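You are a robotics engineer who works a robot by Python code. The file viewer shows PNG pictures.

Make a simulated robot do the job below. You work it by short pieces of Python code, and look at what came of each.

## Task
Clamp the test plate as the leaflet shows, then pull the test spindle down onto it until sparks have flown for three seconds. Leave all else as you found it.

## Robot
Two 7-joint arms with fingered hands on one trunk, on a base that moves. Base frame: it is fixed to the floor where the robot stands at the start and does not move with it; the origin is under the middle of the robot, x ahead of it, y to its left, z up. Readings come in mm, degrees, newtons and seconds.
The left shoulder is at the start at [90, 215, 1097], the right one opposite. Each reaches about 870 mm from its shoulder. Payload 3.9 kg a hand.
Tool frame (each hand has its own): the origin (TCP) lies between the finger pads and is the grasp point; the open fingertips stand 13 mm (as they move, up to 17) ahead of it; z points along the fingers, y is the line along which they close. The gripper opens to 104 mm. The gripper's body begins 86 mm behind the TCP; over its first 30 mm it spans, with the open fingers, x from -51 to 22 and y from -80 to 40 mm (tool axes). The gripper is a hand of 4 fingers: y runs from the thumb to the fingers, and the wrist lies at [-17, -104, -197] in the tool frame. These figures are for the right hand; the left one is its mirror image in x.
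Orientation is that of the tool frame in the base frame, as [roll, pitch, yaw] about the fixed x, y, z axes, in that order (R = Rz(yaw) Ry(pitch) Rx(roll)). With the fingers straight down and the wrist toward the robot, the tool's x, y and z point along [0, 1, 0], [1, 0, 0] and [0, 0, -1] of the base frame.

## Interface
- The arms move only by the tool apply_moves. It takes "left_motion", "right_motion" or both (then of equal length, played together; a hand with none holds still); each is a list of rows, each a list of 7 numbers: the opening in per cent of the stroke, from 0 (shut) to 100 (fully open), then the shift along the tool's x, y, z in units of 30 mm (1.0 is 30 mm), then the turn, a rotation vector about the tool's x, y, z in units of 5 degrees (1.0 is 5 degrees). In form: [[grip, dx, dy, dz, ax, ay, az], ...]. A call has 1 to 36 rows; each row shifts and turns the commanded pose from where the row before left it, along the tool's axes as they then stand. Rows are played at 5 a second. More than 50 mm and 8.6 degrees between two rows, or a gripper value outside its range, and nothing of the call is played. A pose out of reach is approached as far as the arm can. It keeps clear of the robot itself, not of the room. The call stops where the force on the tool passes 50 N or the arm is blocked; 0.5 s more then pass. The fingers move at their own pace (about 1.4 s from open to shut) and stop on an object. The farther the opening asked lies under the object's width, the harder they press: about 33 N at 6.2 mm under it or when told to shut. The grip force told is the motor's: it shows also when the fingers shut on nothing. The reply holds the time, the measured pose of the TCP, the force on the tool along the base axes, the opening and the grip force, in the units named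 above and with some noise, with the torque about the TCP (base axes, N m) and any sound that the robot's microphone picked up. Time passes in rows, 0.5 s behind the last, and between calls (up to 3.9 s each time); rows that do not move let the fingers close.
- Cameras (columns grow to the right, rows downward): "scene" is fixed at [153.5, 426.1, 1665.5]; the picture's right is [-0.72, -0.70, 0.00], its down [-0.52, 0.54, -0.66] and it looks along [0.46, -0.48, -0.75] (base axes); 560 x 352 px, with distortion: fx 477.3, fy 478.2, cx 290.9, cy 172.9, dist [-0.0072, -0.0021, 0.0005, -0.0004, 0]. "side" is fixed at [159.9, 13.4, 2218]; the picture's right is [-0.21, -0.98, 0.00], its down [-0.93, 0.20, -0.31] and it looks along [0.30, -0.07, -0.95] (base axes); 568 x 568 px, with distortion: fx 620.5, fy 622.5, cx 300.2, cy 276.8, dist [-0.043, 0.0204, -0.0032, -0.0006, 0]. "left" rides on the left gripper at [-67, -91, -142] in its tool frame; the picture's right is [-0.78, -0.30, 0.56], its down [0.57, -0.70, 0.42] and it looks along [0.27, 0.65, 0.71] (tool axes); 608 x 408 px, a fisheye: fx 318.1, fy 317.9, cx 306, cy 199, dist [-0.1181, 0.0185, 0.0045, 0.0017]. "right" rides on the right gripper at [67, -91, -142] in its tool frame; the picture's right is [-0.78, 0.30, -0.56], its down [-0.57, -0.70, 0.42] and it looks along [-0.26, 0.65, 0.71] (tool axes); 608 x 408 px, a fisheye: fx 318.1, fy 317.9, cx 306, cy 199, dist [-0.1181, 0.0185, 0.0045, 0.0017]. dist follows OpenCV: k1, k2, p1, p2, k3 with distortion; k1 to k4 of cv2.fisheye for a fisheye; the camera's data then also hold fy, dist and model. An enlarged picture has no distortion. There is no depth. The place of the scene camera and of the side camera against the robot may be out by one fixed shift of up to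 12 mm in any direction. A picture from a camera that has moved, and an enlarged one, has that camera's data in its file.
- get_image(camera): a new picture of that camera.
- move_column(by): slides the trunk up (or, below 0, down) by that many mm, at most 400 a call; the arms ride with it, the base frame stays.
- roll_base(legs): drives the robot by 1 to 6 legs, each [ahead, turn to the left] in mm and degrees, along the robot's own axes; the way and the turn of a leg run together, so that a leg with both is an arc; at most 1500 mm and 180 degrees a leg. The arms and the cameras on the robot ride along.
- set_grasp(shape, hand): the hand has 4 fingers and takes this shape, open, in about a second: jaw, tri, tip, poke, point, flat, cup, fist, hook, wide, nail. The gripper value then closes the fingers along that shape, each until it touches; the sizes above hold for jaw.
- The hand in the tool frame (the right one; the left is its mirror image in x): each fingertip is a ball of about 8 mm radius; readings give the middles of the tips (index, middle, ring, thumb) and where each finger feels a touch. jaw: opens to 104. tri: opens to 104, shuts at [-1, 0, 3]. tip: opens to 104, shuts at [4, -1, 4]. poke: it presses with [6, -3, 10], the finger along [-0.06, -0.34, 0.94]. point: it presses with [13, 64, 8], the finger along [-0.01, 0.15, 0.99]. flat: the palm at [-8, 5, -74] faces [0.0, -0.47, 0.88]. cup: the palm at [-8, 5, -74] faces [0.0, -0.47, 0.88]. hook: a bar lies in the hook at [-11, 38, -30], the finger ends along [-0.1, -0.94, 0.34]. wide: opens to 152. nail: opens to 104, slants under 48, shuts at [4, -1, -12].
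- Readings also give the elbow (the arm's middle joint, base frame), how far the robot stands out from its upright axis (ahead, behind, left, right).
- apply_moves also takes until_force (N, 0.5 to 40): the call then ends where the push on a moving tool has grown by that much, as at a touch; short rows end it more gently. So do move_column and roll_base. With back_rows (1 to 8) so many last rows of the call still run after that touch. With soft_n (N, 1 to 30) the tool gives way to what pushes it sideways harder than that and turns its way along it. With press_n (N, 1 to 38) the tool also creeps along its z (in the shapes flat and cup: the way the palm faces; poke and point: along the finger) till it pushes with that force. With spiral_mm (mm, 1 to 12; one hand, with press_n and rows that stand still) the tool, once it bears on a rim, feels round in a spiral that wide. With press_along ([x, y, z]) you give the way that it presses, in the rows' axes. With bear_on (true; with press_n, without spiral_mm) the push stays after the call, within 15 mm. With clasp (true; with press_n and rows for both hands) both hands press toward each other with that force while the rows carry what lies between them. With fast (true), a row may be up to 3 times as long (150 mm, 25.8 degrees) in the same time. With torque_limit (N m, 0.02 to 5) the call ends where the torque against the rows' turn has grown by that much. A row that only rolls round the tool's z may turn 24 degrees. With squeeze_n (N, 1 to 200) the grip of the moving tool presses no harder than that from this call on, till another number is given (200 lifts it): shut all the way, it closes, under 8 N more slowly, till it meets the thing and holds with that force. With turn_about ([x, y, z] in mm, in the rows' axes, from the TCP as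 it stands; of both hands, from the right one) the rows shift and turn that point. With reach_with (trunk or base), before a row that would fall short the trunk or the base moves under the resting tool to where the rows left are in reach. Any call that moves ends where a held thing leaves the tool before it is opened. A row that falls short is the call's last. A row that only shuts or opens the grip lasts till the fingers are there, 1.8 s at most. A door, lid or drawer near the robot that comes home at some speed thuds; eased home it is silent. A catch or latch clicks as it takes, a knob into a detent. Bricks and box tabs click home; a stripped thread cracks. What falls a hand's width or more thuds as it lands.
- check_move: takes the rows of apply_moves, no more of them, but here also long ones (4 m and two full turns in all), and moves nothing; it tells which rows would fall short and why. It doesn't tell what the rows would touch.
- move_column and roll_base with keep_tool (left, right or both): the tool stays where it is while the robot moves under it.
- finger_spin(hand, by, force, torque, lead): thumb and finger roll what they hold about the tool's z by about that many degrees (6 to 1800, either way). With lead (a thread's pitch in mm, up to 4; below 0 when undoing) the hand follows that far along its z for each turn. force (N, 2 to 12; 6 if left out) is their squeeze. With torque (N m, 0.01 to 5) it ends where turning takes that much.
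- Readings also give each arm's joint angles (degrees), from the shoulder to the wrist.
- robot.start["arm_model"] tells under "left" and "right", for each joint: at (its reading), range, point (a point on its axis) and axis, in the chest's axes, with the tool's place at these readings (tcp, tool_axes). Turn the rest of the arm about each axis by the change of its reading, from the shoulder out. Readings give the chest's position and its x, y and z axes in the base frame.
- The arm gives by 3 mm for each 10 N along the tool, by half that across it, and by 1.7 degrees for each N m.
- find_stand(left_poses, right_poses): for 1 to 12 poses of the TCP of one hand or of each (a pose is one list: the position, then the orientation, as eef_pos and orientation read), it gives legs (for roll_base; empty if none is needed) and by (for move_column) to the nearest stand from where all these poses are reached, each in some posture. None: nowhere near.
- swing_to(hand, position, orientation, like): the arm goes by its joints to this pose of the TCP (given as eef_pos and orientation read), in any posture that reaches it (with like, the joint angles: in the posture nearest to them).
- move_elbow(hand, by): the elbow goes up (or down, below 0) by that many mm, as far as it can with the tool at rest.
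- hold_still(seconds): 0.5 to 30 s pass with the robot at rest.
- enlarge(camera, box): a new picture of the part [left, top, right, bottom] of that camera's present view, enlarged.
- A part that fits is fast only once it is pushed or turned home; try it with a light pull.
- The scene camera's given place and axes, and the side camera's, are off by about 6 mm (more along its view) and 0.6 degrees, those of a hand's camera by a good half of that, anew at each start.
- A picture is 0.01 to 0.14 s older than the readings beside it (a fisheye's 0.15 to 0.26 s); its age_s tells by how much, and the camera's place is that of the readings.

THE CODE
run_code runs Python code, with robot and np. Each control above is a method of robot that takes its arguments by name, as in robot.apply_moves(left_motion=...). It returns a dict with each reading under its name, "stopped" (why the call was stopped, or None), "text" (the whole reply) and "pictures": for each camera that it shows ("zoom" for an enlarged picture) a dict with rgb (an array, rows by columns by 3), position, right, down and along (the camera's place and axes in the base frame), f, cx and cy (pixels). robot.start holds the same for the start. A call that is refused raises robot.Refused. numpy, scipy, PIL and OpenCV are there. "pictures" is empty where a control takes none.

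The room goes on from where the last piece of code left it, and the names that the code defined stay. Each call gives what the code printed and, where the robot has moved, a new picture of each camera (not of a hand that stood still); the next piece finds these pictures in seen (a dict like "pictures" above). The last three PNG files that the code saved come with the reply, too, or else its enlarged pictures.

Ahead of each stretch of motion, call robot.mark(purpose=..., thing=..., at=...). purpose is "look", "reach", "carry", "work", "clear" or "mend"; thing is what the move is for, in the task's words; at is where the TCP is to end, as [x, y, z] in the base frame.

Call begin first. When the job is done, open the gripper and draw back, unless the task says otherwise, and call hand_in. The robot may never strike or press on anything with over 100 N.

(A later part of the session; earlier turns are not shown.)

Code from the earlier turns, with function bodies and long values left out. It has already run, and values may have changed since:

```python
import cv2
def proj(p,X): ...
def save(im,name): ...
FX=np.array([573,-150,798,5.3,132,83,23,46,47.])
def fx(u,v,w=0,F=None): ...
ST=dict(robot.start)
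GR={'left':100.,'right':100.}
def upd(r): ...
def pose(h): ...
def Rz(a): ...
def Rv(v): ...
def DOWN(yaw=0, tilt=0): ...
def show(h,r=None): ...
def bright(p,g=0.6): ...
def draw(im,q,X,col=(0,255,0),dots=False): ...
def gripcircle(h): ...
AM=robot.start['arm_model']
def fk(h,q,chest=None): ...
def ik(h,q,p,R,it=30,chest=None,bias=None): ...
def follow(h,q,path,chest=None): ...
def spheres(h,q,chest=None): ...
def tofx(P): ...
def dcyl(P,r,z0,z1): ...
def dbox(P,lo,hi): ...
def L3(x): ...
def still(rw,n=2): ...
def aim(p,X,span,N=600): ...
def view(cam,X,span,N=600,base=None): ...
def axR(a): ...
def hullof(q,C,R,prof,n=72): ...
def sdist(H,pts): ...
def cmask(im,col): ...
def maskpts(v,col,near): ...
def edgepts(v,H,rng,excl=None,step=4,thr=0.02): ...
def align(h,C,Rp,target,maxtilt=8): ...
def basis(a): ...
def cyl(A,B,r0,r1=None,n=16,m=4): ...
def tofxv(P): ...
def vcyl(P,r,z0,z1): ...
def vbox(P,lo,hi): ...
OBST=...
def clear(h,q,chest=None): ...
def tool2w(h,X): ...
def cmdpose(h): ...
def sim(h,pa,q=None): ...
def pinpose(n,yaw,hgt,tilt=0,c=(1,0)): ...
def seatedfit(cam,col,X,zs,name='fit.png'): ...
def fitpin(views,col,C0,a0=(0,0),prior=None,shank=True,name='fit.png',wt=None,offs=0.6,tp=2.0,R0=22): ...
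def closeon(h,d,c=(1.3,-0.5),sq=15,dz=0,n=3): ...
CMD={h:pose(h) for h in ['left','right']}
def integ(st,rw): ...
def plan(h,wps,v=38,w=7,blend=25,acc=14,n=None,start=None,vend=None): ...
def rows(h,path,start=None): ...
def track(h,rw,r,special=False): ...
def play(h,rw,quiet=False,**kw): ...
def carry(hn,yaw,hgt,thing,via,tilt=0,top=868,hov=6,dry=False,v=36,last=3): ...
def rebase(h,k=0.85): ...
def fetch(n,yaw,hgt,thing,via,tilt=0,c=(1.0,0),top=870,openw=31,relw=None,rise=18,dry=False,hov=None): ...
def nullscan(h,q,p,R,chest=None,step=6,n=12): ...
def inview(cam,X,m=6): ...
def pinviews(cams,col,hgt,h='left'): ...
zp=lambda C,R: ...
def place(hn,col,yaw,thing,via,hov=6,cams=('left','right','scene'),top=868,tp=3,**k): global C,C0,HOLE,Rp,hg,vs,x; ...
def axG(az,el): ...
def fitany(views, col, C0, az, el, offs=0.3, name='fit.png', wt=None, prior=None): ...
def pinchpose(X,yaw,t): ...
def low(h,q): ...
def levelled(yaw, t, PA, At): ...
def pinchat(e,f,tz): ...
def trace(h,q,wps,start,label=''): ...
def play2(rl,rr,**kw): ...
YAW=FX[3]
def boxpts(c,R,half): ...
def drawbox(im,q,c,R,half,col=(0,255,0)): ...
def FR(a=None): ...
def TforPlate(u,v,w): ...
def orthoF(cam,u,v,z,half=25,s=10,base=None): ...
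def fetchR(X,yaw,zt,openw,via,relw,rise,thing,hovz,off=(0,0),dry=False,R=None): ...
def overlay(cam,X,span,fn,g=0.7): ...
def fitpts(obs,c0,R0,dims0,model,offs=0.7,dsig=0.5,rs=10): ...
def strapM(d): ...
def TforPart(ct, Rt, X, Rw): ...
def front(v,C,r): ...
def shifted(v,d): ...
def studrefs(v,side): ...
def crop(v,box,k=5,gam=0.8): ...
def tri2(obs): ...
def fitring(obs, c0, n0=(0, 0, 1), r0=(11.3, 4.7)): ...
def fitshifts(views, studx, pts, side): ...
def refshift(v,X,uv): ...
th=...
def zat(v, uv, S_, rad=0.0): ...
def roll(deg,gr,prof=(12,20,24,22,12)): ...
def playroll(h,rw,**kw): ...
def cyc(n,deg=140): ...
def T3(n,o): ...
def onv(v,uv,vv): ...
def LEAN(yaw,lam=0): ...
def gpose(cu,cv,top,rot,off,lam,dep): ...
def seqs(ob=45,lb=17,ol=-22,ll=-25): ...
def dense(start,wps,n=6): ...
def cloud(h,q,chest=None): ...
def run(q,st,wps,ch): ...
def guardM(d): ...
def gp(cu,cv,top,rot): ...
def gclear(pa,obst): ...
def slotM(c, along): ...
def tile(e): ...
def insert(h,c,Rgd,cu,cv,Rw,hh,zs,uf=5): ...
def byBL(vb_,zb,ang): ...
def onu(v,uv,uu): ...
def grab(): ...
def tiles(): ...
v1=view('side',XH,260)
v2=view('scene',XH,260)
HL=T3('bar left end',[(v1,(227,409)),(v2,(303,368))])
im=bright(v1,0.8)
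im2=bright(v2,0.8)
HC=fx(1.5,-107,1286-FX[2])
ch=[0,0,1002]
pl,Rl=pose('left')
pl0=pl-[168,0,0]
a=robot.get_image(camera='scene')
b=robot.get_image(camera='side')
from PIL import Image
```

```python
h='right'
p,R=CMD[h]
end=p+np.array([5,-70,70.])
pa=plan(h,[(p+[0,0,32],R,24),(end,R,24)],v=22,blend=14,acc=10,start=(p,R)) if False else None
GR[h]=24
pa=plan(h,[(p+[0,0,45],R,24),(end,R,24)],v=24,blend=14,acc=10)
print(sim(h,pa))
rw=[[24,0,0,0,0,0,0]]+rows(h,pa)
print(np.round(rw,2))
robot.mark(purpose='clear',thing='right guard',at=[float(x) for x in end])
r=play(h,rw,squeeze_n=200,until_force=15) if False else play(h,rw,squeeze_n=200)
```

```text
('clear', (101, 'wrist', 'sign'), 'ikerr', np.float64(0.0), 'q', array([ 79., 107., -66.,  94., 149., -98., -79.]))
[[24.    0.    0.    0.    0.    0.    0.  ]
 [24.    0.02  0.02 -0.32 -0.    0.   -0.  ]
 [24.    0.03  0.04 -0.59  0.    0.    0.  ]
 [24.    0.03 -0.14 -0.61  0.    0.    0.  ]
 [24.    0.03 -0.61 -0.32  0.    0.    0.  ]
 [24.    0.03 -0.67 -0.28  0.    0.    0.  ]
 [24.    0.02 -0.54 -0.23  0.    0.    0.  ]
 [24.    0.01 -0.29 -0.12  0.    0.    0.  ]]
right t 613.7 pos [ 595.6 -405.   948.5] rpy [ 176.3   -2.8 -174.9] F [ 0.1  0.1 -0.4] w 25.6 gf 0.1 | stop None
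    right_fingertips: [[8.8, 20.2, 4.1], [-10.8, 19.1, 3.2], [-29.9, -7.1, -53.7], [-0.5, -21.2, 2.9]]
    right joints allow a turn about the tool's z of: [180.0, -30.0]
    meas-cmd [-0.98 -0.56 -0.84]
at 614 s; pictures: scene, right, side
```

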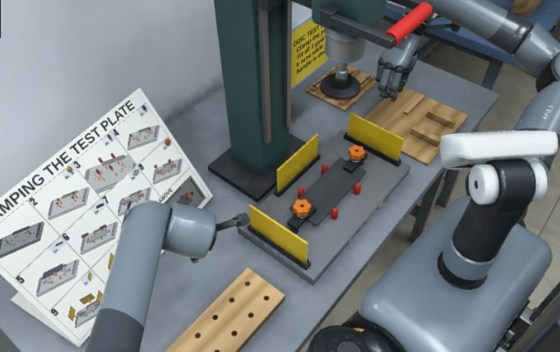

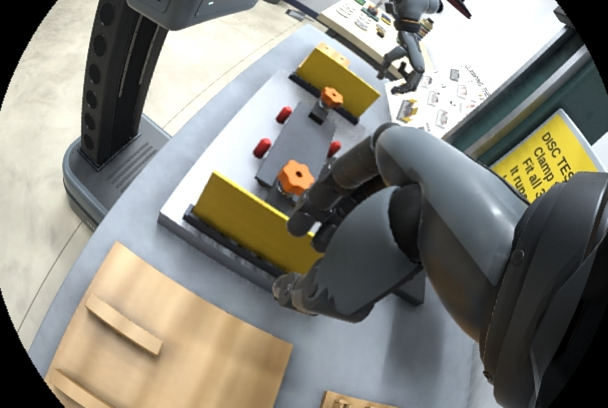

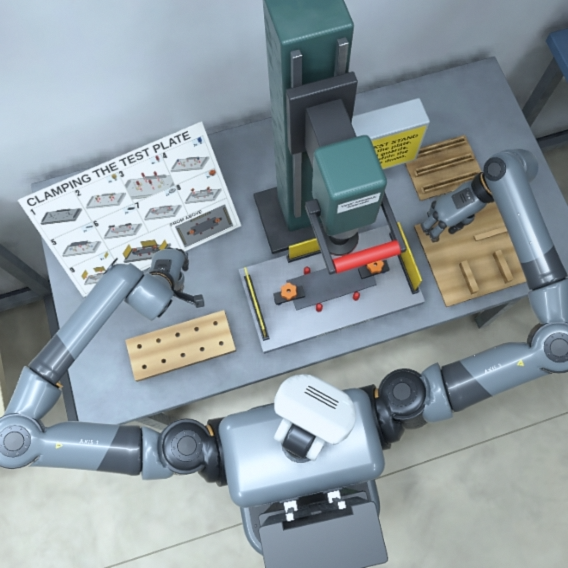

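```python
def big(cam,box,name,s=1000):
    z=robot.enlarge(camera=cam,box=box)['pictures']['zoom']['rgb']
    im=Image.fromarray(z); k=s/max(im.size); im.resize((int(im.size[0]*k),int(im.size[1]*k)),Image.LANCZOS).save(name)
big('scene',[225,100,425,295],'a.png')
big('side',[230,215,435,360],'b.png')
big('side',[85,205,245,300],'c.png')
```

```text
at 614 s; pictures: a.png, b.png, c.png
```

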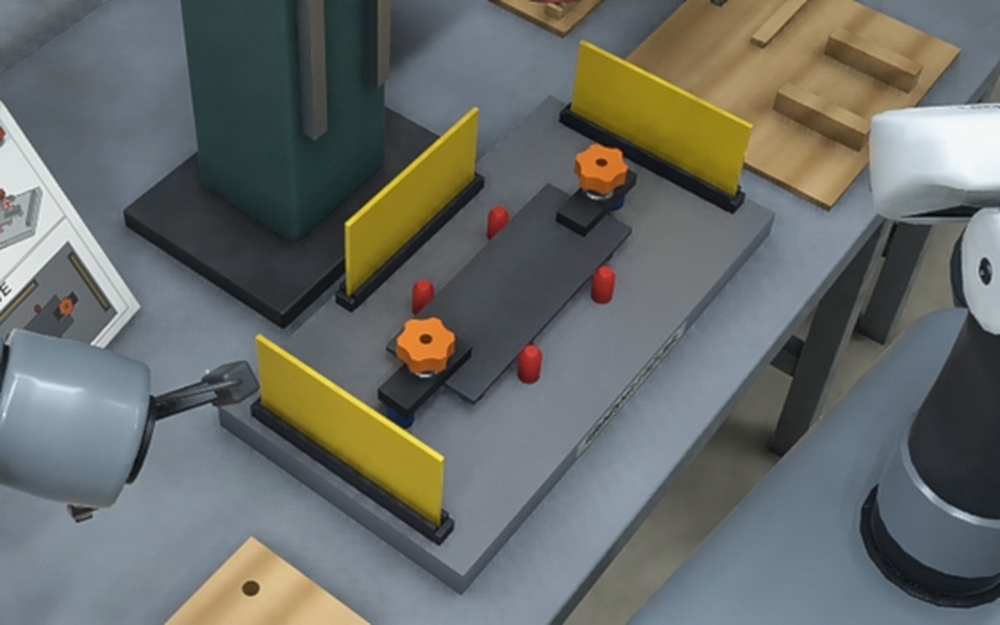

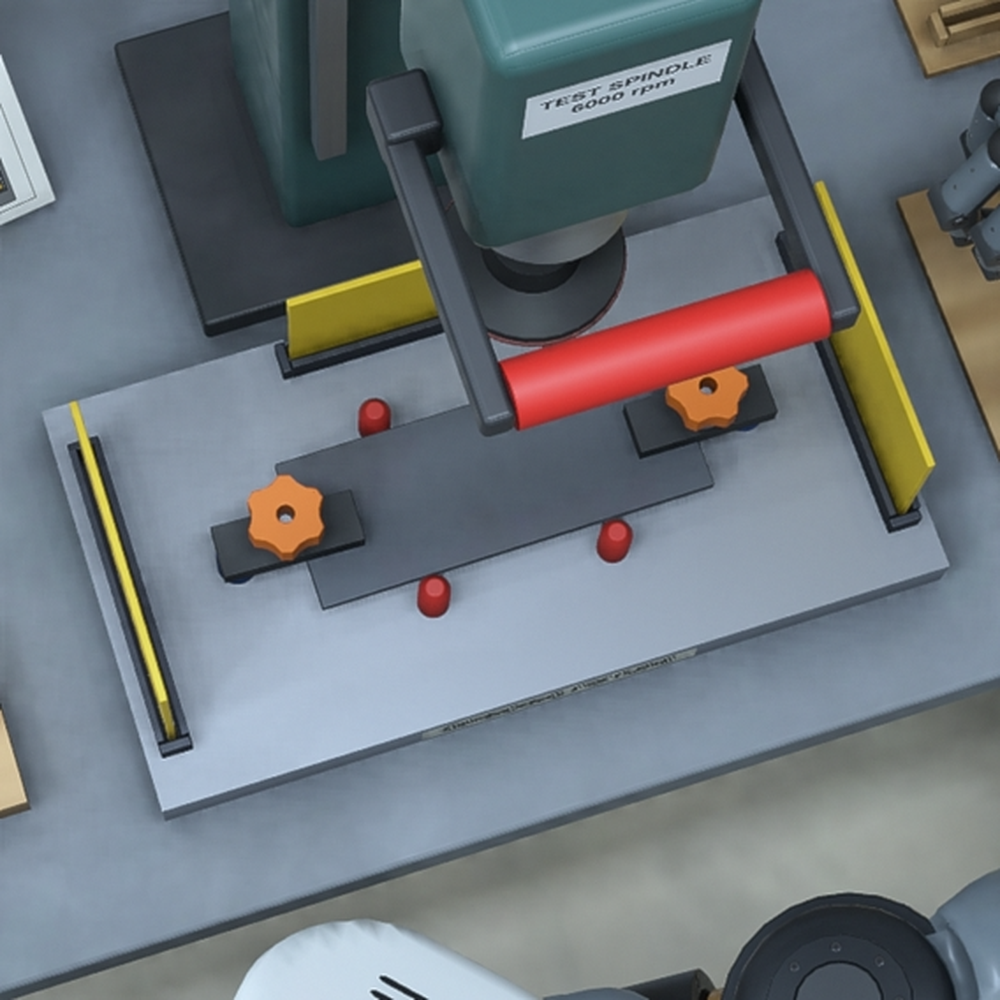

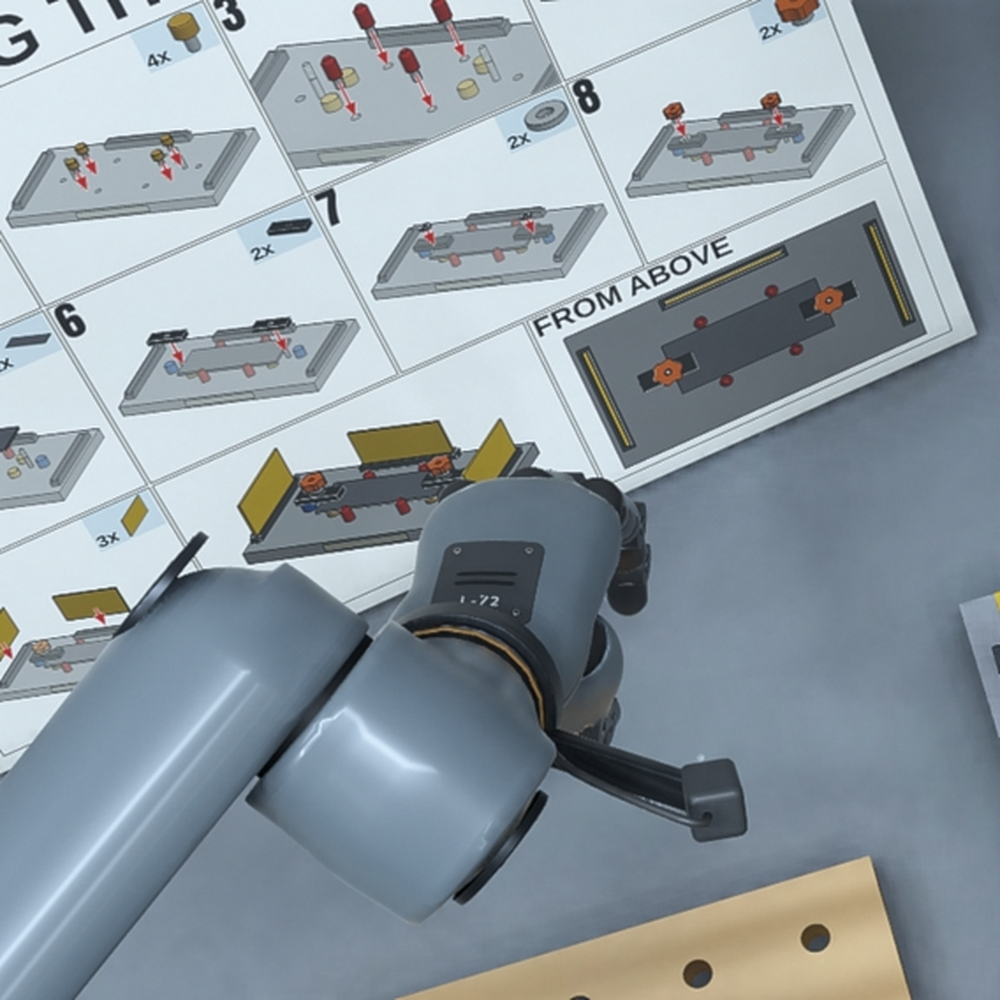

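```python
print(ST['robot x, y, heading'],ST['chest position'],ST['stands out'])
robot.mark(purpose='reach',thing='test spindle handle',at=[463,-162,1286])
r=upd(robot.roll_base(legs=[[-170,0]]))
for h in('left','right'): CMD[h]=pose(h); show(h)
print(r['text'])
```

```text
[166.9, -2.6, 0.0] [165.4, 0.2, 999.1] [540.0, 235.0, 562.0, 573.0]
left t 615.5 pos [474.1 187.7 874.5] rpy [179.5  -0.1  78.3] F [-0.4  0.2  0. ] w 28.4 gf 0.0 | stop None
right t 615.5 pos [ 427.4 -406.6  950. ] rpy [ 176.5   -2.5 -175. ] F [-0.1  0.   0.8] w 25.6 gf 0.1 | stop None
t: 615.5
left_eef_pos: [474.1, 187.7, 874.5]
left_orientation: [179.5, -0.1, 78.3]
left_wrist_force: [-0.4, 0.2, 0.0]
left_wrist_torque: [0.0, -0.01, 0.0]
left_gripper_width: 28.4
left_finger_force: 0.0
left_shape: tri
left_fingertips: [[-8.6, 22.0, 4.3], [11.3, 21.4, 2.4], [30.3, -6.9, -54.1], [-0.3, -22.9, 3.0]]
left_joint angles: [92.8, 100.1, -82.5, 126.8, -95.2, 55.6, -138.6]
left_elbow: [155.0, 482.9, 1110.2]
right_eef_pos: [427.4, -406.6, 950.0]
right_orientation: [176.5, -2.5, -175.0]
right_wrist_force: [-0.1, 0.0, 0.8]
right_wrist_torque: [0.02, -0.03, 0.0]
right_gripper_width: 25.6
right_finger_force: 0.1
right_shape: tri
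right_fingertips: [[8.8, 20.2, 4.1], [-10.8, 19.1, 3.2], [-29.9, -7.1, -53.7], [-0.5, -21.2, 2.9]]
right_joint angles: [77.0, 107.4, -64.6, 94.7, 149.7, -97.9, -79.1]
right_elbow: [116.2, -492.4, 1108.7]
trunk travel left (down, up): [-452.0, 488.0]
robot x, y, heading: [-3.1, -4.1, 0.1]
stands out: [539.0, 235.0, 562.0, 573.0]
chest position: [-2.4, -1.1, 999.7]
chest axes: [[1.0, -0.0016, 0.001], [0.0016, 1.0, 0.0001], [-0.001, -0.0001, 1.0]]
at 615 s; pictures: scene, right, left, side
```

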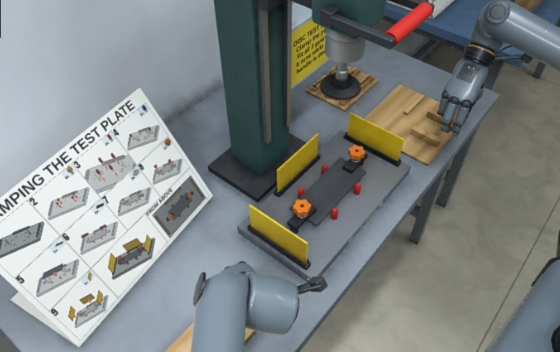

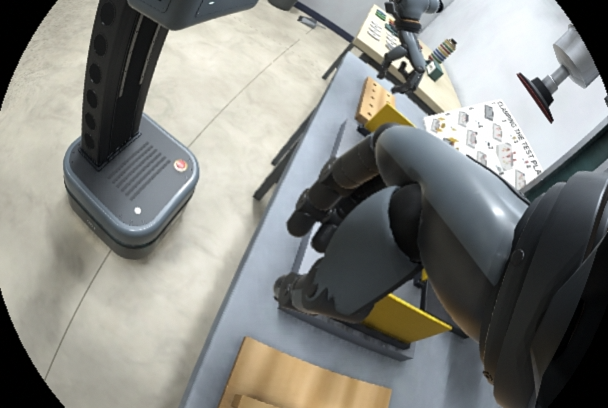

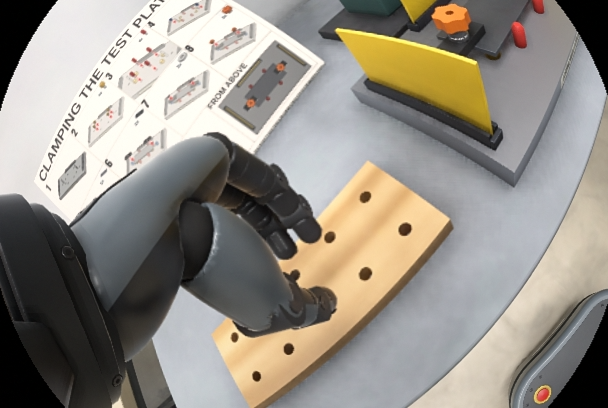

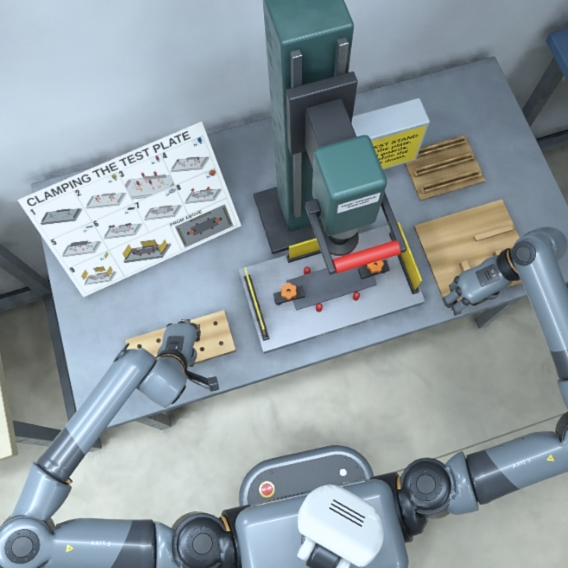

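```python
h='left'
print([ (j['range']) for j in robot.start['arm_model']['left']['joints']] if 'joints' in robot.start['arm_model']['left'] else robot.start['arm_model']['left'])
def hpath(th):
    Rg=DOWN(YAW,th); T=HC-Rg@[10,0,0]
    pre=T-60*Rg[:,2]
    Rm=DOWN(-2,th*0.5)
    wps=[(np.array([440,130,1120.]),Rm,46),(pre+np.array([-10,60,5]),Rg,46),(pre,Rg,46)]
    return Rg,T,pre,wps
for th in (40,45,55,65,75):
    Rg,T,pre,wps=hpath(th)
    pa=plan(h,wps,v=46,w=7,blend=60,acc=14)
    print(th,len(pa),sim(h,pa))
    pb=plan(h,[(T,Rg,46)],v=30,start=(pre,Rg))
    pc=plan(h,[(T-[0,0,300],Rg,46)],v=40,start=(T,Rg))
    al=list(pa)+list(pb)+list(pc)
    o=follow(h,ST[h+'_joint angles'],al)
    Q=np.array([q for q,e in o]); print('  err',max(e for q,e in o).round(1)); print('  atT',Q[len(pa)+len(pb)-1].round(),' bottom',Q[-1].round())
    rw=rows(h,al)
    print('  n',len(rw), robot.check_move(left_motion=rw[:36])['text'][:600])
```

```text
{'at': [104.24, 42.25, -76.33, 80.08, -103.39, 78.3, -117.8], 'range': [[-66.0, 170.0], [-23.0, 147.0], [-147.0, 147.0], [2.0, 144.0], [-164.0, 164.0], [-115.0, 115.0], [-172.0, 172.0]], 'point': [[69.9, 153.7, 0.1], [89.8, 215.6, 24.5], [165.9, 245.1, 53.8], [353.8, 285.7, 123.9], [430.9, 206.0, 145.9], [500.3, -23.4, 139.3], [533.4, -23.4, 95.4]], 'axis': [[0.0, -0.9554, -0.2954], [-0.246, -0.2863, 0.926], [-0.878, -0.339, -0.3381], [0.3361, 0.0664, -0.9395], [-0.487, 0.8661, -0.113], [0.7063, 0.4667, 0.5323], [-0.6018, -0.0001, 0.7987]], 'slides': [False, False, False, False, False, False, False], 'tcp': [604.8, -40.2, -57.3], 'tool_axes': [[-0.0002, 1.0, -0.0001], [1.0, 0.0002, 0.0], [0.0, -0.0001, -1.0]]}
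40 17 ('clear', (44, 'hand', 'handle'), 'ikerr', np.float64(0.0), 'q', array([ 152.,   24.,  -69.,   57., -113.,   99., -116.]))
  err 0.0
  atT [ 147.   26.  -72.   65. -114.   96. -111.]  bottom [ 131.   19.  -85.   98. -124.   99.  -69.]
  n 31 every row is in reach
left fingertips at the last pose, as now bent (base frame): [[485.0, -179.0, 998.0], [483.0, -159.0, 998.0], [423.0, -146.0, 1024.0], [450.0, -173.0, 970.0]]
45 17 ('clear', (44, 'hand', 'handle'), 'ikerr', np.float64(0.0), 'q', array([ 152.,   26.,  -69.,   63., -117.,   99., -113.]))
  err 0.0
  atT [ 147.   27.  -72.   69. -119.   96. -108.]  bottom [ 131.   17.  -86.  100. -128.  102.  -67.]
  n 31 every row is in reach
left fingertips at the last pose, as now bent (base frame): [[484.0, -179.0, 999.0], [482.0, -160.0, 1000.0], [419.0, -146.0, 1020.0], [451.0, -173.0, 968.0]]
55 17 ('clear', (47, 'hand', 'handle'), 'ikerr', np.float64(0.0), 'q', array([ 151.,   28.,  -69.,   75., -125.,  100., -106.]))
  err 0.0
  atT [ 146.   28.  -72.   78. -128.   97. -102.]  bottom [ 131.   13.  -88.  102. -138.  109.  -64.]
  n 31 every row is in reach
left fingertips at the last pose, as now bent (base frame): [[482.0, -180.0, 1002.0], [479.0, -160.0, 1003.0], [414.0, -147.0, 1012.0], [454.0, -173.0, 966.0]]
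65 16 ('clear', (50, 'hand', 'handle'), 'ikerr', np.float64(0.0), 'q', array([ 150.,   28.,  -69.,   84., -134.,  103., -101.]))
  err 0.2
  atT [ 145.   29.  -73.   85. -138.   99.  -98.]  bottom [ 131.    9.  -91.  102. -146.  115.  -62.]
  n 30 left hand would fall short: row 30 (row 30: the arm would meet the robot's body; short by 13.0 mm and 0.0 degrees; another posture of the arm reaches the last pose; with reach_with the robot looks for a place from which the rows are in reach)
left fingertips at the last pose, as now bent (base frame): [[479.0, -180.0, 1005.0], [476.0, -160.0, 1005.0], [410.0, -147.0, 1003.0], [458.0, -173.0, 964.0]]
75 16 ('clear', (56, 'hand', 'handle'), 'ikerr', np.float64(0.0), 'q', array([ 148.,   28.,  -71.,   92., -144.,  106.,  -97.]))
  err 1.4
  atT [ 143.   28.  -75.   91. -148.  101.  -94.]  bottom [ 141.    1. -101.   99. -140.  115.  -51.]
  n 30 left hand would fall short: row 27, 28, 29, 30 (row 27: the arm would meet the robot's body; short by 9.0 mm and 0.0 degrees; another posture of the arm reaches the last pose; with reach_with the robot looks for a place from which the rows are in reach)
left fingertips at the last pose, as now bent (base frame): [[475.0, -180.0, 1007.0], [473.0, -160.0, 1007.0], [408.0, -147.0, 994.0], [462.0, -172.0, 964.0]]
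at 615 s; pictures: scene, side
```

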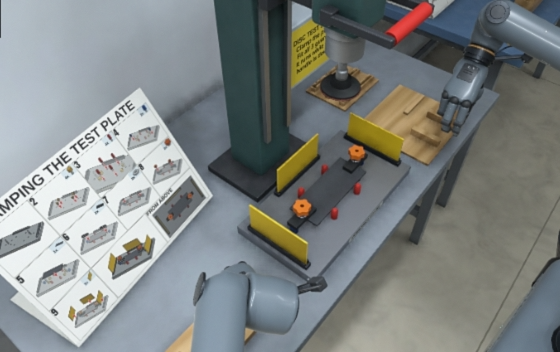

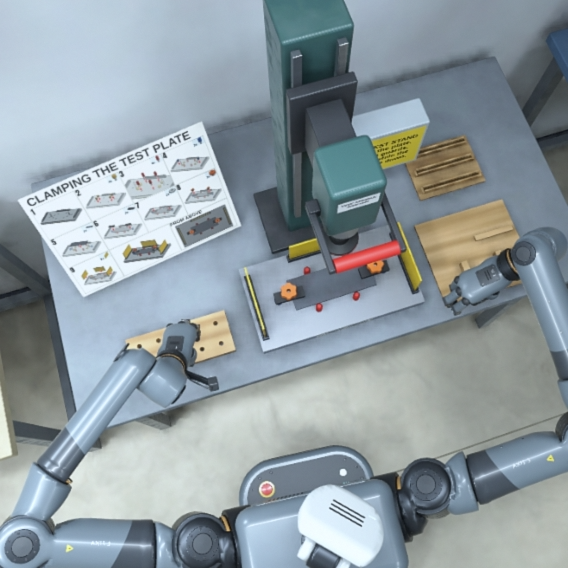

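```python
h='left'
Rg,T,pre,wps=hpath(50)
robot.mark(purpose='reach',thing='test spindle handle',at=[float(x) for x in T])
r=upd(robot.set_grasp(shape='jaw',hand='left')); GR[h]=100
wps=[(wps[0][0],wps[0][1],70),(wps[1][0],wps[1][1],52),(pre,Rg,50)]
pa=plan(h,wps,v=46,w=7,blend=60,acc=14)
print(sim(h,pa))
rw=rows(h,pa); print(robot.check_move(left_motion=rw)['text'][:200])
r=play(h,rw)
print(ST['left_elbow'],ST['left_joint angles'],ST['chest position'])
```

```text
('clear', (45, 'hand', 'handle'), 'ikerr', np.float64(0.0), 'q', array([ 152.,   27.,  -69.,   69., -121.,   99., -109.]))
every row is in reach
left fingertips at the last pose, as now bent (base frame): [[461.0, -184.0, 1369.0], [460.0, -161.0, 1368.0], [450.0, -139.0, 1362.0], [383.0, -179.0, 1280.0]]
left t 620.4 pos [ 420.2 -178.  1325.6] rpy [129.9   0.2  95.4] F [-0.3 -0.8 -0.5] w 51.8 gf 0.0 | stop None
    left_fingertips: [[-9.2, 33.2, 4.2], [11.2, 33.4, 3.2], [31.8, 34.1, -0.4], [0.6, -34.3, 2.5]]
    left joints allow a turn about the tool's z of: [60.0, -30.0]
    meas-cmd [ 1.14 -0.94  0.72]
[204.2, 152.9, 1294.6] [151.9, 26.7, -69.4, 68.8, -120.3, 99.3, -109.0] [-1.6, 0.3, 1000.1]
at 620 s; pictures: scene, left, side
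```

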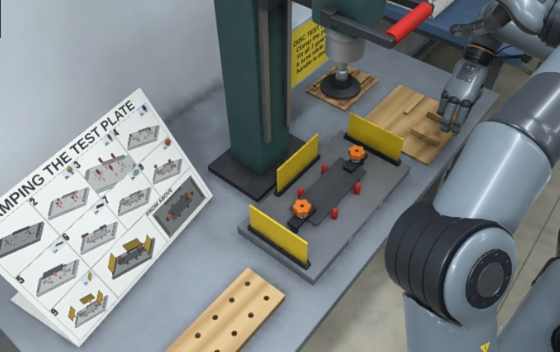

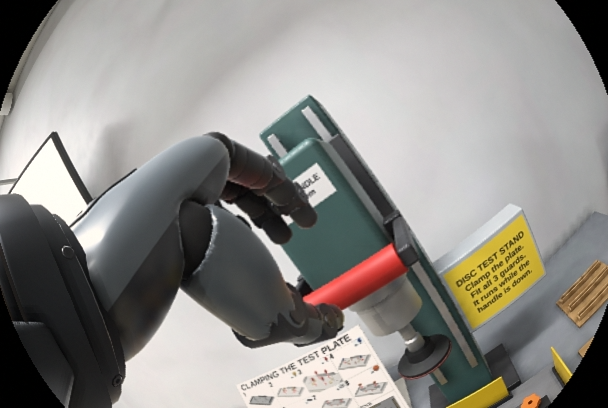

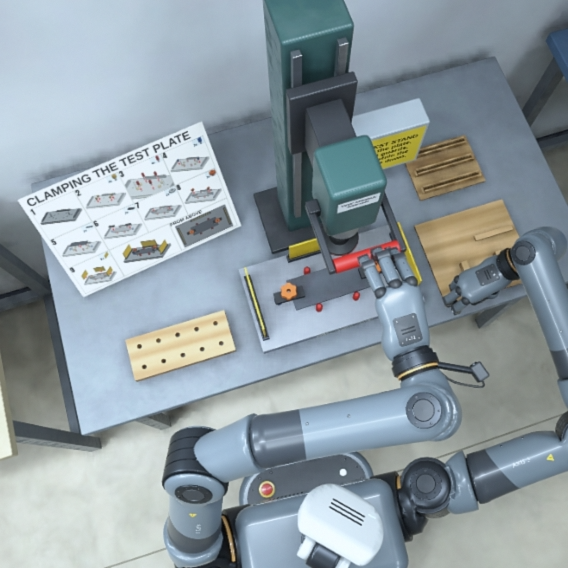

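```python
import cv2
U=Rz(YAW)@np.array([0,-1,0.])
def ov(cam,name,span=160):
    v=view(cam,HC,span,N=800)
    img=np.ascontiguousarray(v['rgb']).copy()
    cpos=np.array(v['position'])
    n=np.cross(U,HC-cpos); n/=np.linalg.norm(n)
    for s in(-1,0,1):
        P=np.array([HC+U*t+s*11*n for t in np.linspace(-53.5,53.5,12)])
        for q in proj(v,P): cv2.circle(img,(int(round(q[0])),int(round(q[1]))),2,(0,255,0),-1)
    save(img,name); return v
v1=ov('left','a.png'); v2=ov('scene','b.png'); v3=ov('side','c.png')
```

```text
at 620 s; pictures: a.png, b.png, c.png
```

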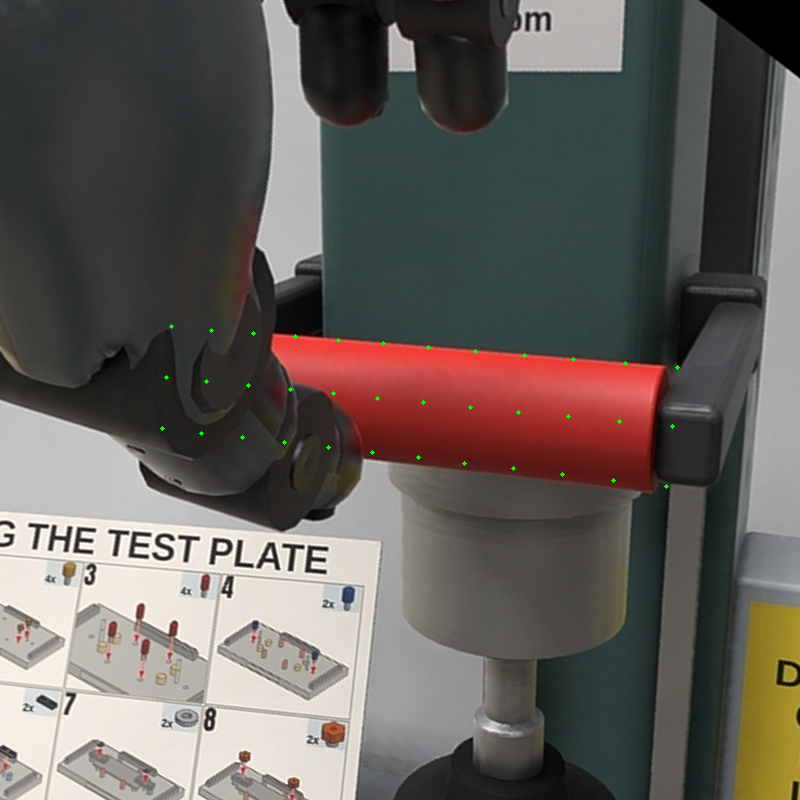

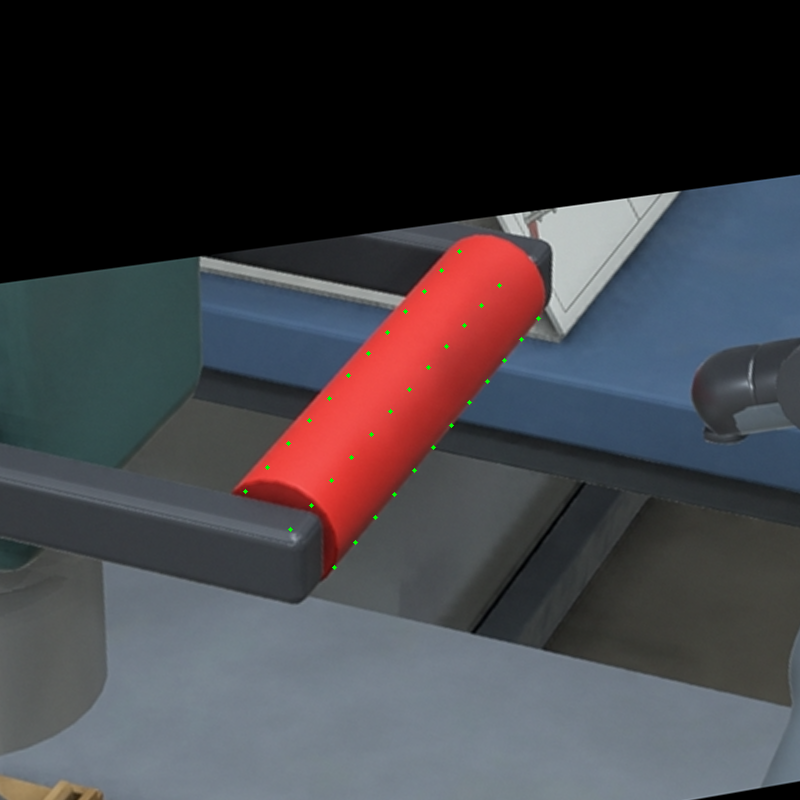

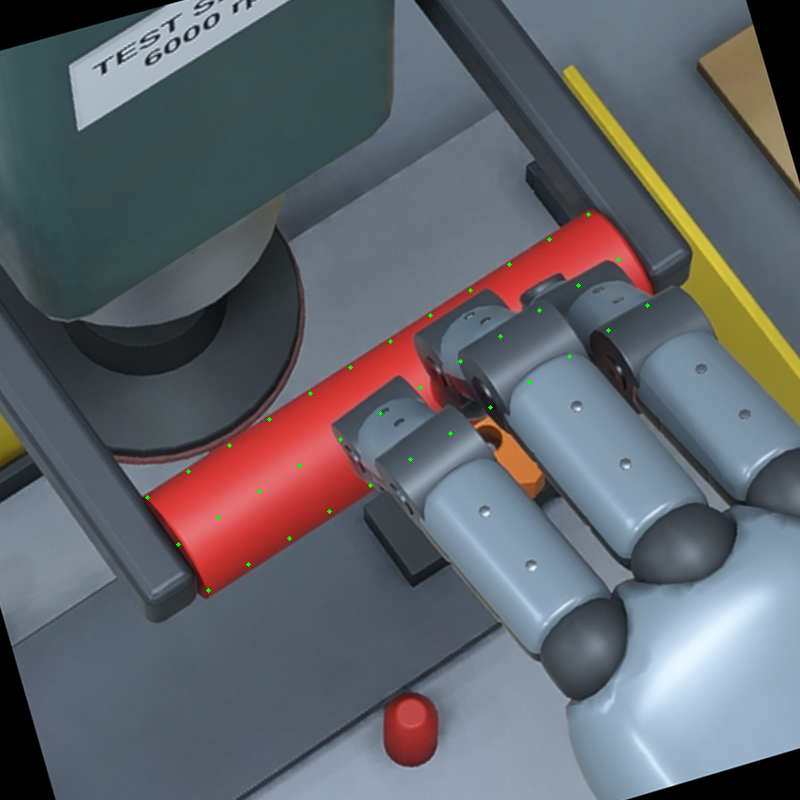

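```python
h='left'
T=HC+np.array([0,1.0,0.3])-Rg@[10,0,-1]
Tc=T-np.array([0.8,-0.5,0.5])
robot.mark(purpose='reach',thing='test spindle handle',at=[float(x) for x in T])
pa=plan(h,[(Tc,Rg,44)],v=22,acc=9)
rw=rows(h,pa)+[[0,0,0,0,0,0,0]]
r=play(h,rw,squeeze_n=200)
print(r['text'])
```

```text
left t 623.5 pos [ 465.4 -171.2 1285. ] rpy [129.9   0.1  95.4] F [ 1.6 -0.5  1.9] w 19.0 gf 32.9 | stop None
    left_fingertips: [[-8.0, 16.8, 3.6], [10.2, 17.7, 4.0], [31.0, 17.9, 0.8], [0.1, -17.5, 2.1]]
    left_touch: [[-8.1, 11.6, 4.4], [11.3, 12.9, 3.0], [30.7, 12.5, 0.8], [0.0, -11.3, 1.9]]
    left joints allow a turn about the tool's z of: [60.0, -30.0]
    meas-cmd [ 1.1  -0.33 -0.16]
t: 623.5
left_eef_pos: [465.4, -171.2, 1285.0]
left_orientation: [129.9, 0.1, 95.4]
left_wrist_force: [1.6, -0.5, 1.9]
left_wrist_torque: [0.07, -0.04, -0.04]
left_gripper_width: 19.0
left_finger_force: 32.9
left_shape: jaw
left_fingertips: [[-8.0, 16.8, 3.6], [10.2, 17.7, 4.0], [31.0, 17.9, 0.8], [0.1, -17.5, 2.1]]
left_touch: [[-8.1, 11.6, 4.4], [11.3, 12.9, 3.0], [30.7, 12.5, 0.8], [0.0, -11.3, 1.9]]
left_joint angles: [146.7, 28.3, -72.5, 74.1, -122.5, 95.9, -104.5]
left_elbow: [232.3, 168.0, 1282.6]
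right_eef_pos: [429.2, -405.7, 949.0]
right_orientation: [176.3, -2.6, -175.0]
right_wrist_force: [0.1, 0.4, -0.1]
right_wrist_torque: [0.04, -0.04, -0.03]
right_gripper_width: 25.6
right_finger_force: 0.1
right_shape: tri
right_fingertips: [[8.8, 20.2, 4.1], [-10.8, 19.1, 3.2], [-29.9, -7.1, -53.7], [-0.5, -21.2, 2.9]]
right_joint angles: [76.9, 107.4, -64.6, 94.8, 149.7, -97.9, -79.2]
right_elbow: [116.2, -492.4, 1108.7]
left joints allow a turn about the tool's z of: [60.0, -30.0]
trunk travel left (down, up): [-452.0, 488.0]
robot x, y, heading: [-3.1, -4.1, 0.1]
stands out: [511.0, 235.0, 278.0, 573.0]
chest position: [-1.3, 0.2, 1000.1]
chest axes: [[1.0, -0.0016, -0.0004], [0.0016, 1.0, 0.0002], [0.0004, -0.0002, 1.0]]
at 623 s; pictures: scene, left, side
```

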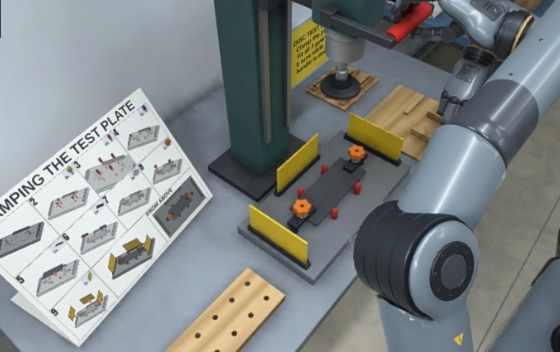

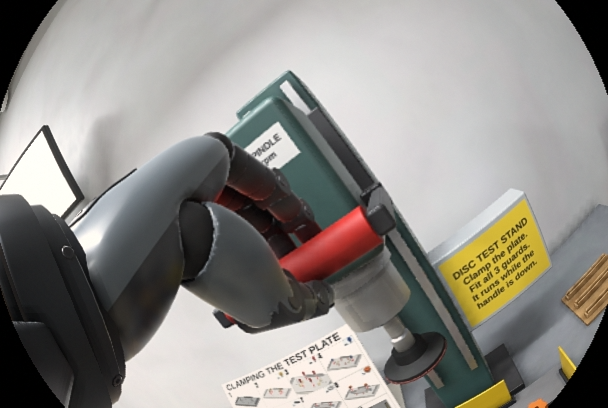

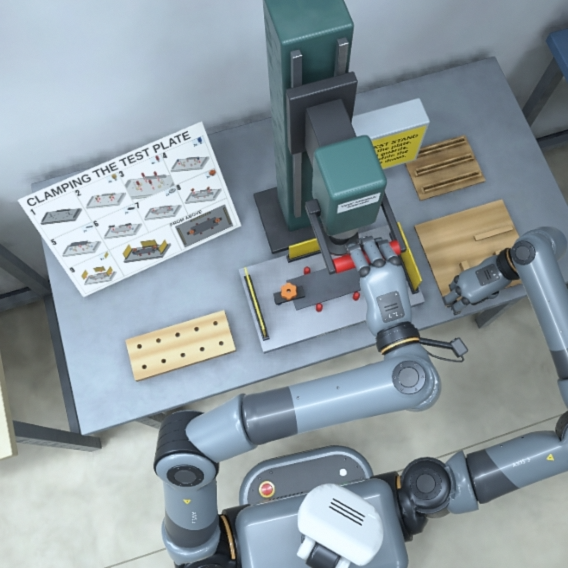

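```python
h='left'
P0,R0=CMD[h]; P0=P0.copy()
robot.mark(purpose='work',thing='test spindle handle',at=[float(P0[0]),float(P0[1]),998.0])
pa=[(P0-[0,0,5*i],R0,0) for i in range(1,8)]
rw=rows(h,pa); print(np.round(rw[0],3))
r=play(h,rw,until_force=26)
print(ST['left_wrist_torque'])
```

```text
[ 0.    0.   -0.13  0.11  0.    0.    0.  ]
left t 625.3 pos [ 464.1 -170.7 1254. ] rpy [129.7  -0.2  95.3] F [ 1.8 -0.9  5.7] w 15.7 gf 33.0 | stop None
    left_fingertips: [[-7.6, 17.6, 5.0], [10.2, 17.7, 4.0], [31.3, 18.6, -0.4], [-0.3, -15.9, 2.3]]
    left_touch: [[-8.2, 12.8, 3.8], [11.5, 13.6, 4.0], [30.7, 13.5, 1.2], [-0.6, -11.7, 1.5]]
    left joints allow a turn about the tool's z of: [60.0, -40.0]
    meas-cmd [-0.2   0.17  3.84]
[0.06, -0.07, -0.02]
at 625 s; pictures: scene, left, side
```

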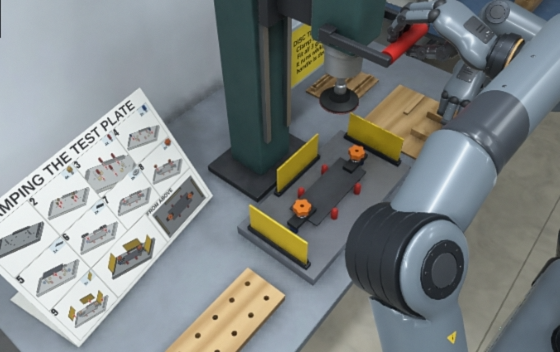

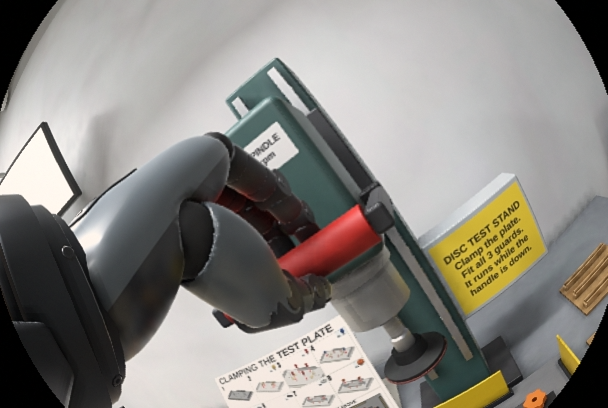

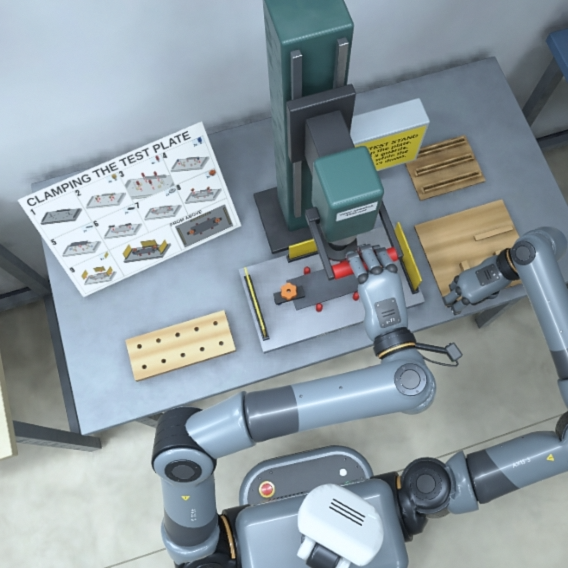

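```python
h='left'
pa=plan(h,[(P0-[0,0,262],R0,0)],v=17,acc=6)
rw=rows(h,pa); print(len(rw),robot.check_move(left_motion=rw)['text'][:120])
r=play(h,rw)
print(ST['left_wrist_torque'],ST['chest position'])
DC=fx(1.5,0,20)
vs=view('scene',DC+[0,0,15],220,N=800); save(vs['rgb'],'a.png')
vl=view('left',DC+[0,0,15],220,N=800); save(vl['rgb'],'b.png')
vr=view('right',DC+[0,0,15],220,N=800); save(vr['rgb'],'c.png')
```

```text
16 every row is in reach
left fingertips at the last pose, as now bent (base frame): [[480.0, -176.0, 1035.0], [478.0, -157
left t 631.2 pos [ 465.  -170.7 1029.6] rpy [129.6  -0.1  95.1] F [ 4.5 -2.2 10.7] w 15.6 gf 33.2 | stop None
    left_fingertips: [[-7.6, 17.6, 5.0], [10.2, 17.7, 4.0], [31.3, 18.6, -0.4], [-0.3, -15.9, 2.3]]
    left_touch: [[-8.1, 13.2, 4.3], [11.6, 13.5, 4.3], [29.6, 13.9, 0.1], [0.6, -10.0, 1.4]]
    left joints allow a turn about the tool's z of: [90.0, -20.0]
    meas-cmd [0.7  0.17 6.44]
[0.16, -0.06, -0.06] [-1.7, 0.2, 1000.1]
at 634 s; pictures: scene, left, side, a.png, b.png, c.png
```

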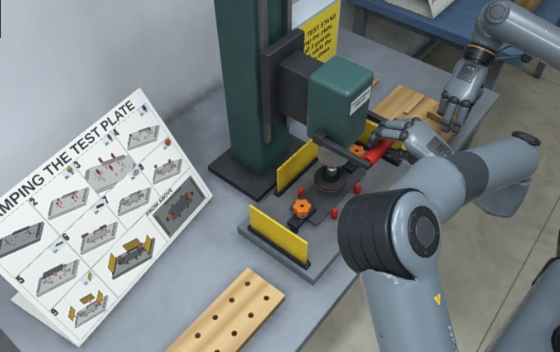

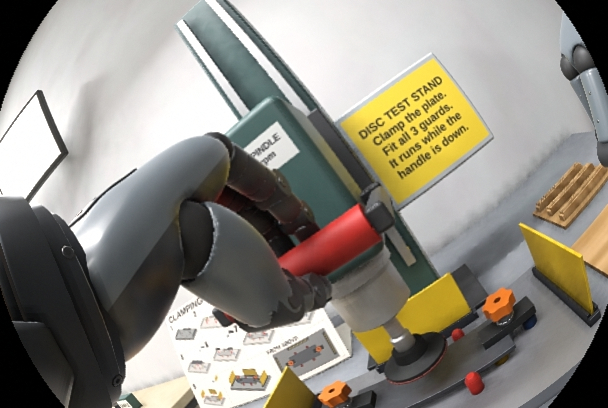

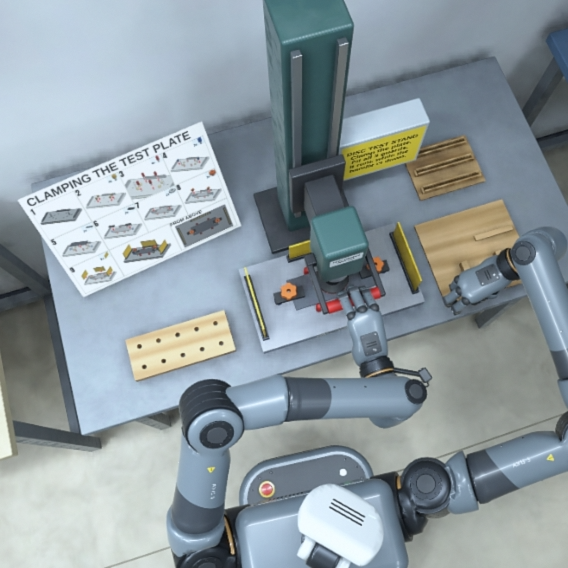

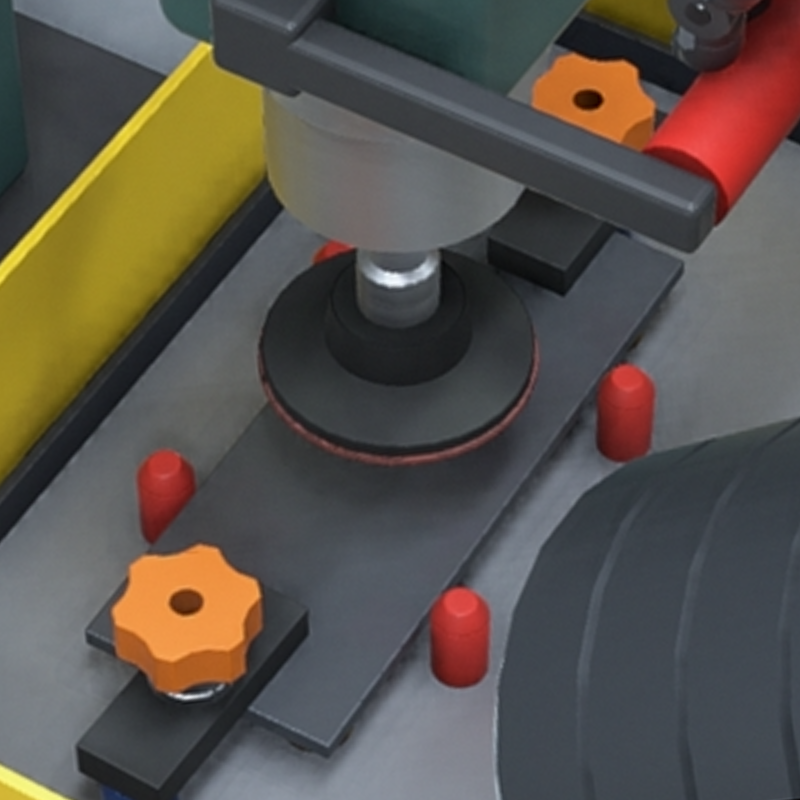

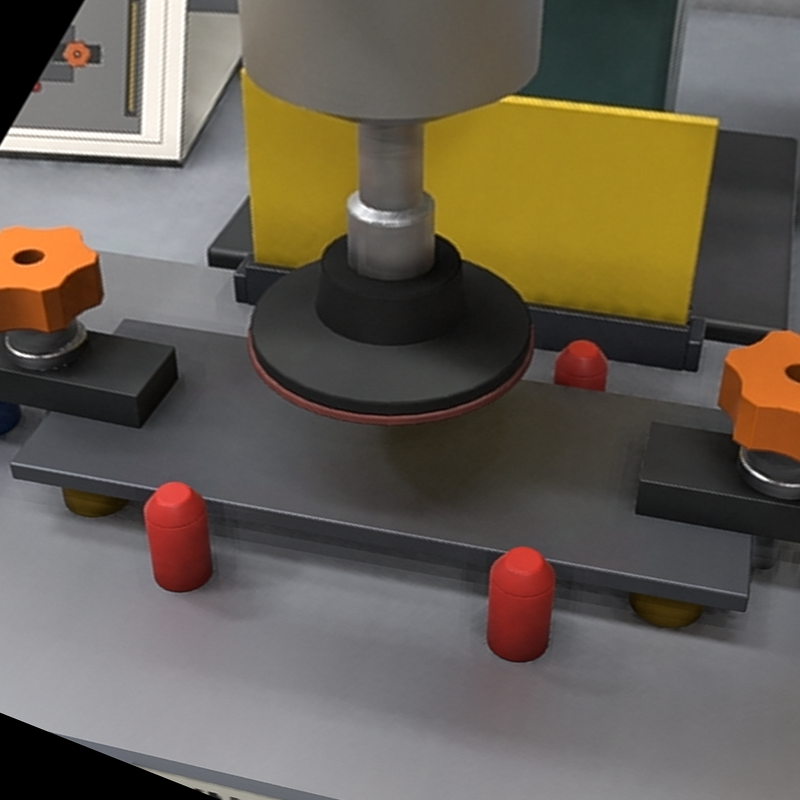

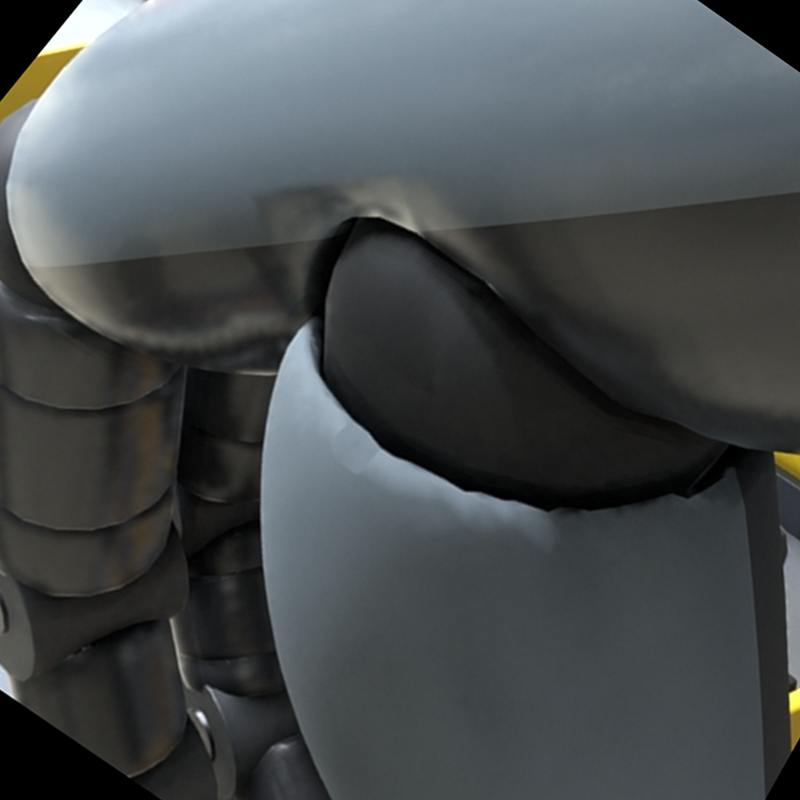

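```python
h='left'
p=CMD[h][0].copy()
pa=[(p-[0,0,d],R0,0) for d in list(np.arange(5,26,5))+list(np.arange(28,50,2.5))]
rw=rows(h,pa); print(robot.check_move(left_motion=rw)['text'][:60])
r=play(h,rw,until_force=8)
tc=ST['t']
print(r['text'][-600:]); print(r['pictures'].keys())
for k,nm in(('left','a.png'),('scene','b.png')):
    if k in r['pictures']: Image.fromarray(r['pictures'][k]['rgb']).resize((1216,816) if k=='left' else (1120,704),Image.LANCZOS).save(nm)
```

```text
every row is in reach
left fingertips at the last pose, as n
left t 639.3 pos [ 466.2 -170.5  997.3] rpy [129.2   0.1  95.1] F [ 1.7 -0.6 10.1] w 16.6 gf 33.1 | stop stopped in row 12 (left hand): the force on the tool changed by as much as was asked; the commanded pose now lies on the row's line, as far along as the tool got
    left_fingertips: [[-7.6, 17.6, 5.0], [10.8, 18.9, 3.8], [31.3, 18.6, -0.4], [0.4, -15.6, 2.3]]
    left_touch: [[-7.8, 13.5, 3.8], [11.0, 14.3, 3.8], [31.1, 14.3, 0.4], [0.0, -10.1, 2.4]]
    left joints allow a turn about the tool's z of: [90.0, 0.0]
    stopped in row 12 (left hand): the force on the tool changed by as much as was asked; the commanded pose now lies on the row's line, as far along as the tool got
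    meas-cmd [-0.34 -0.14  2.  ]
 -7.1, -53.7], [-0.5, -21.2, 2.9]]
right_joint angles: [77.0, 107.4, -64.6, 94.7, 149.7, -98.0, -79.1]
right_elbow: [116.2, -492.4, 1108.7]
left joints allow a turn about the tool's z of: [90.0, 0.0]
trunk travel left (down, up): [-453.0, 487.0]
robot x, y, heading: [-3.1, -4.1, 0.1]
stands out: [510.0, 235.0, 288.0, 573.0]
chest position: [-2.1, 0.4, 999.6]
chest axes: [[1.0, -0.0016, 0.0005], [0.0016, 1.0, 0.0], [-0.0005, 0.0, 1.0]]
stopped in row 12 (left hand): the force on the tool changed by as much as was asked; the commanded pose now lies on the row's line, as far along as the tool got
dict_keys([])
at 640 s; pictures: scene, left, side
```

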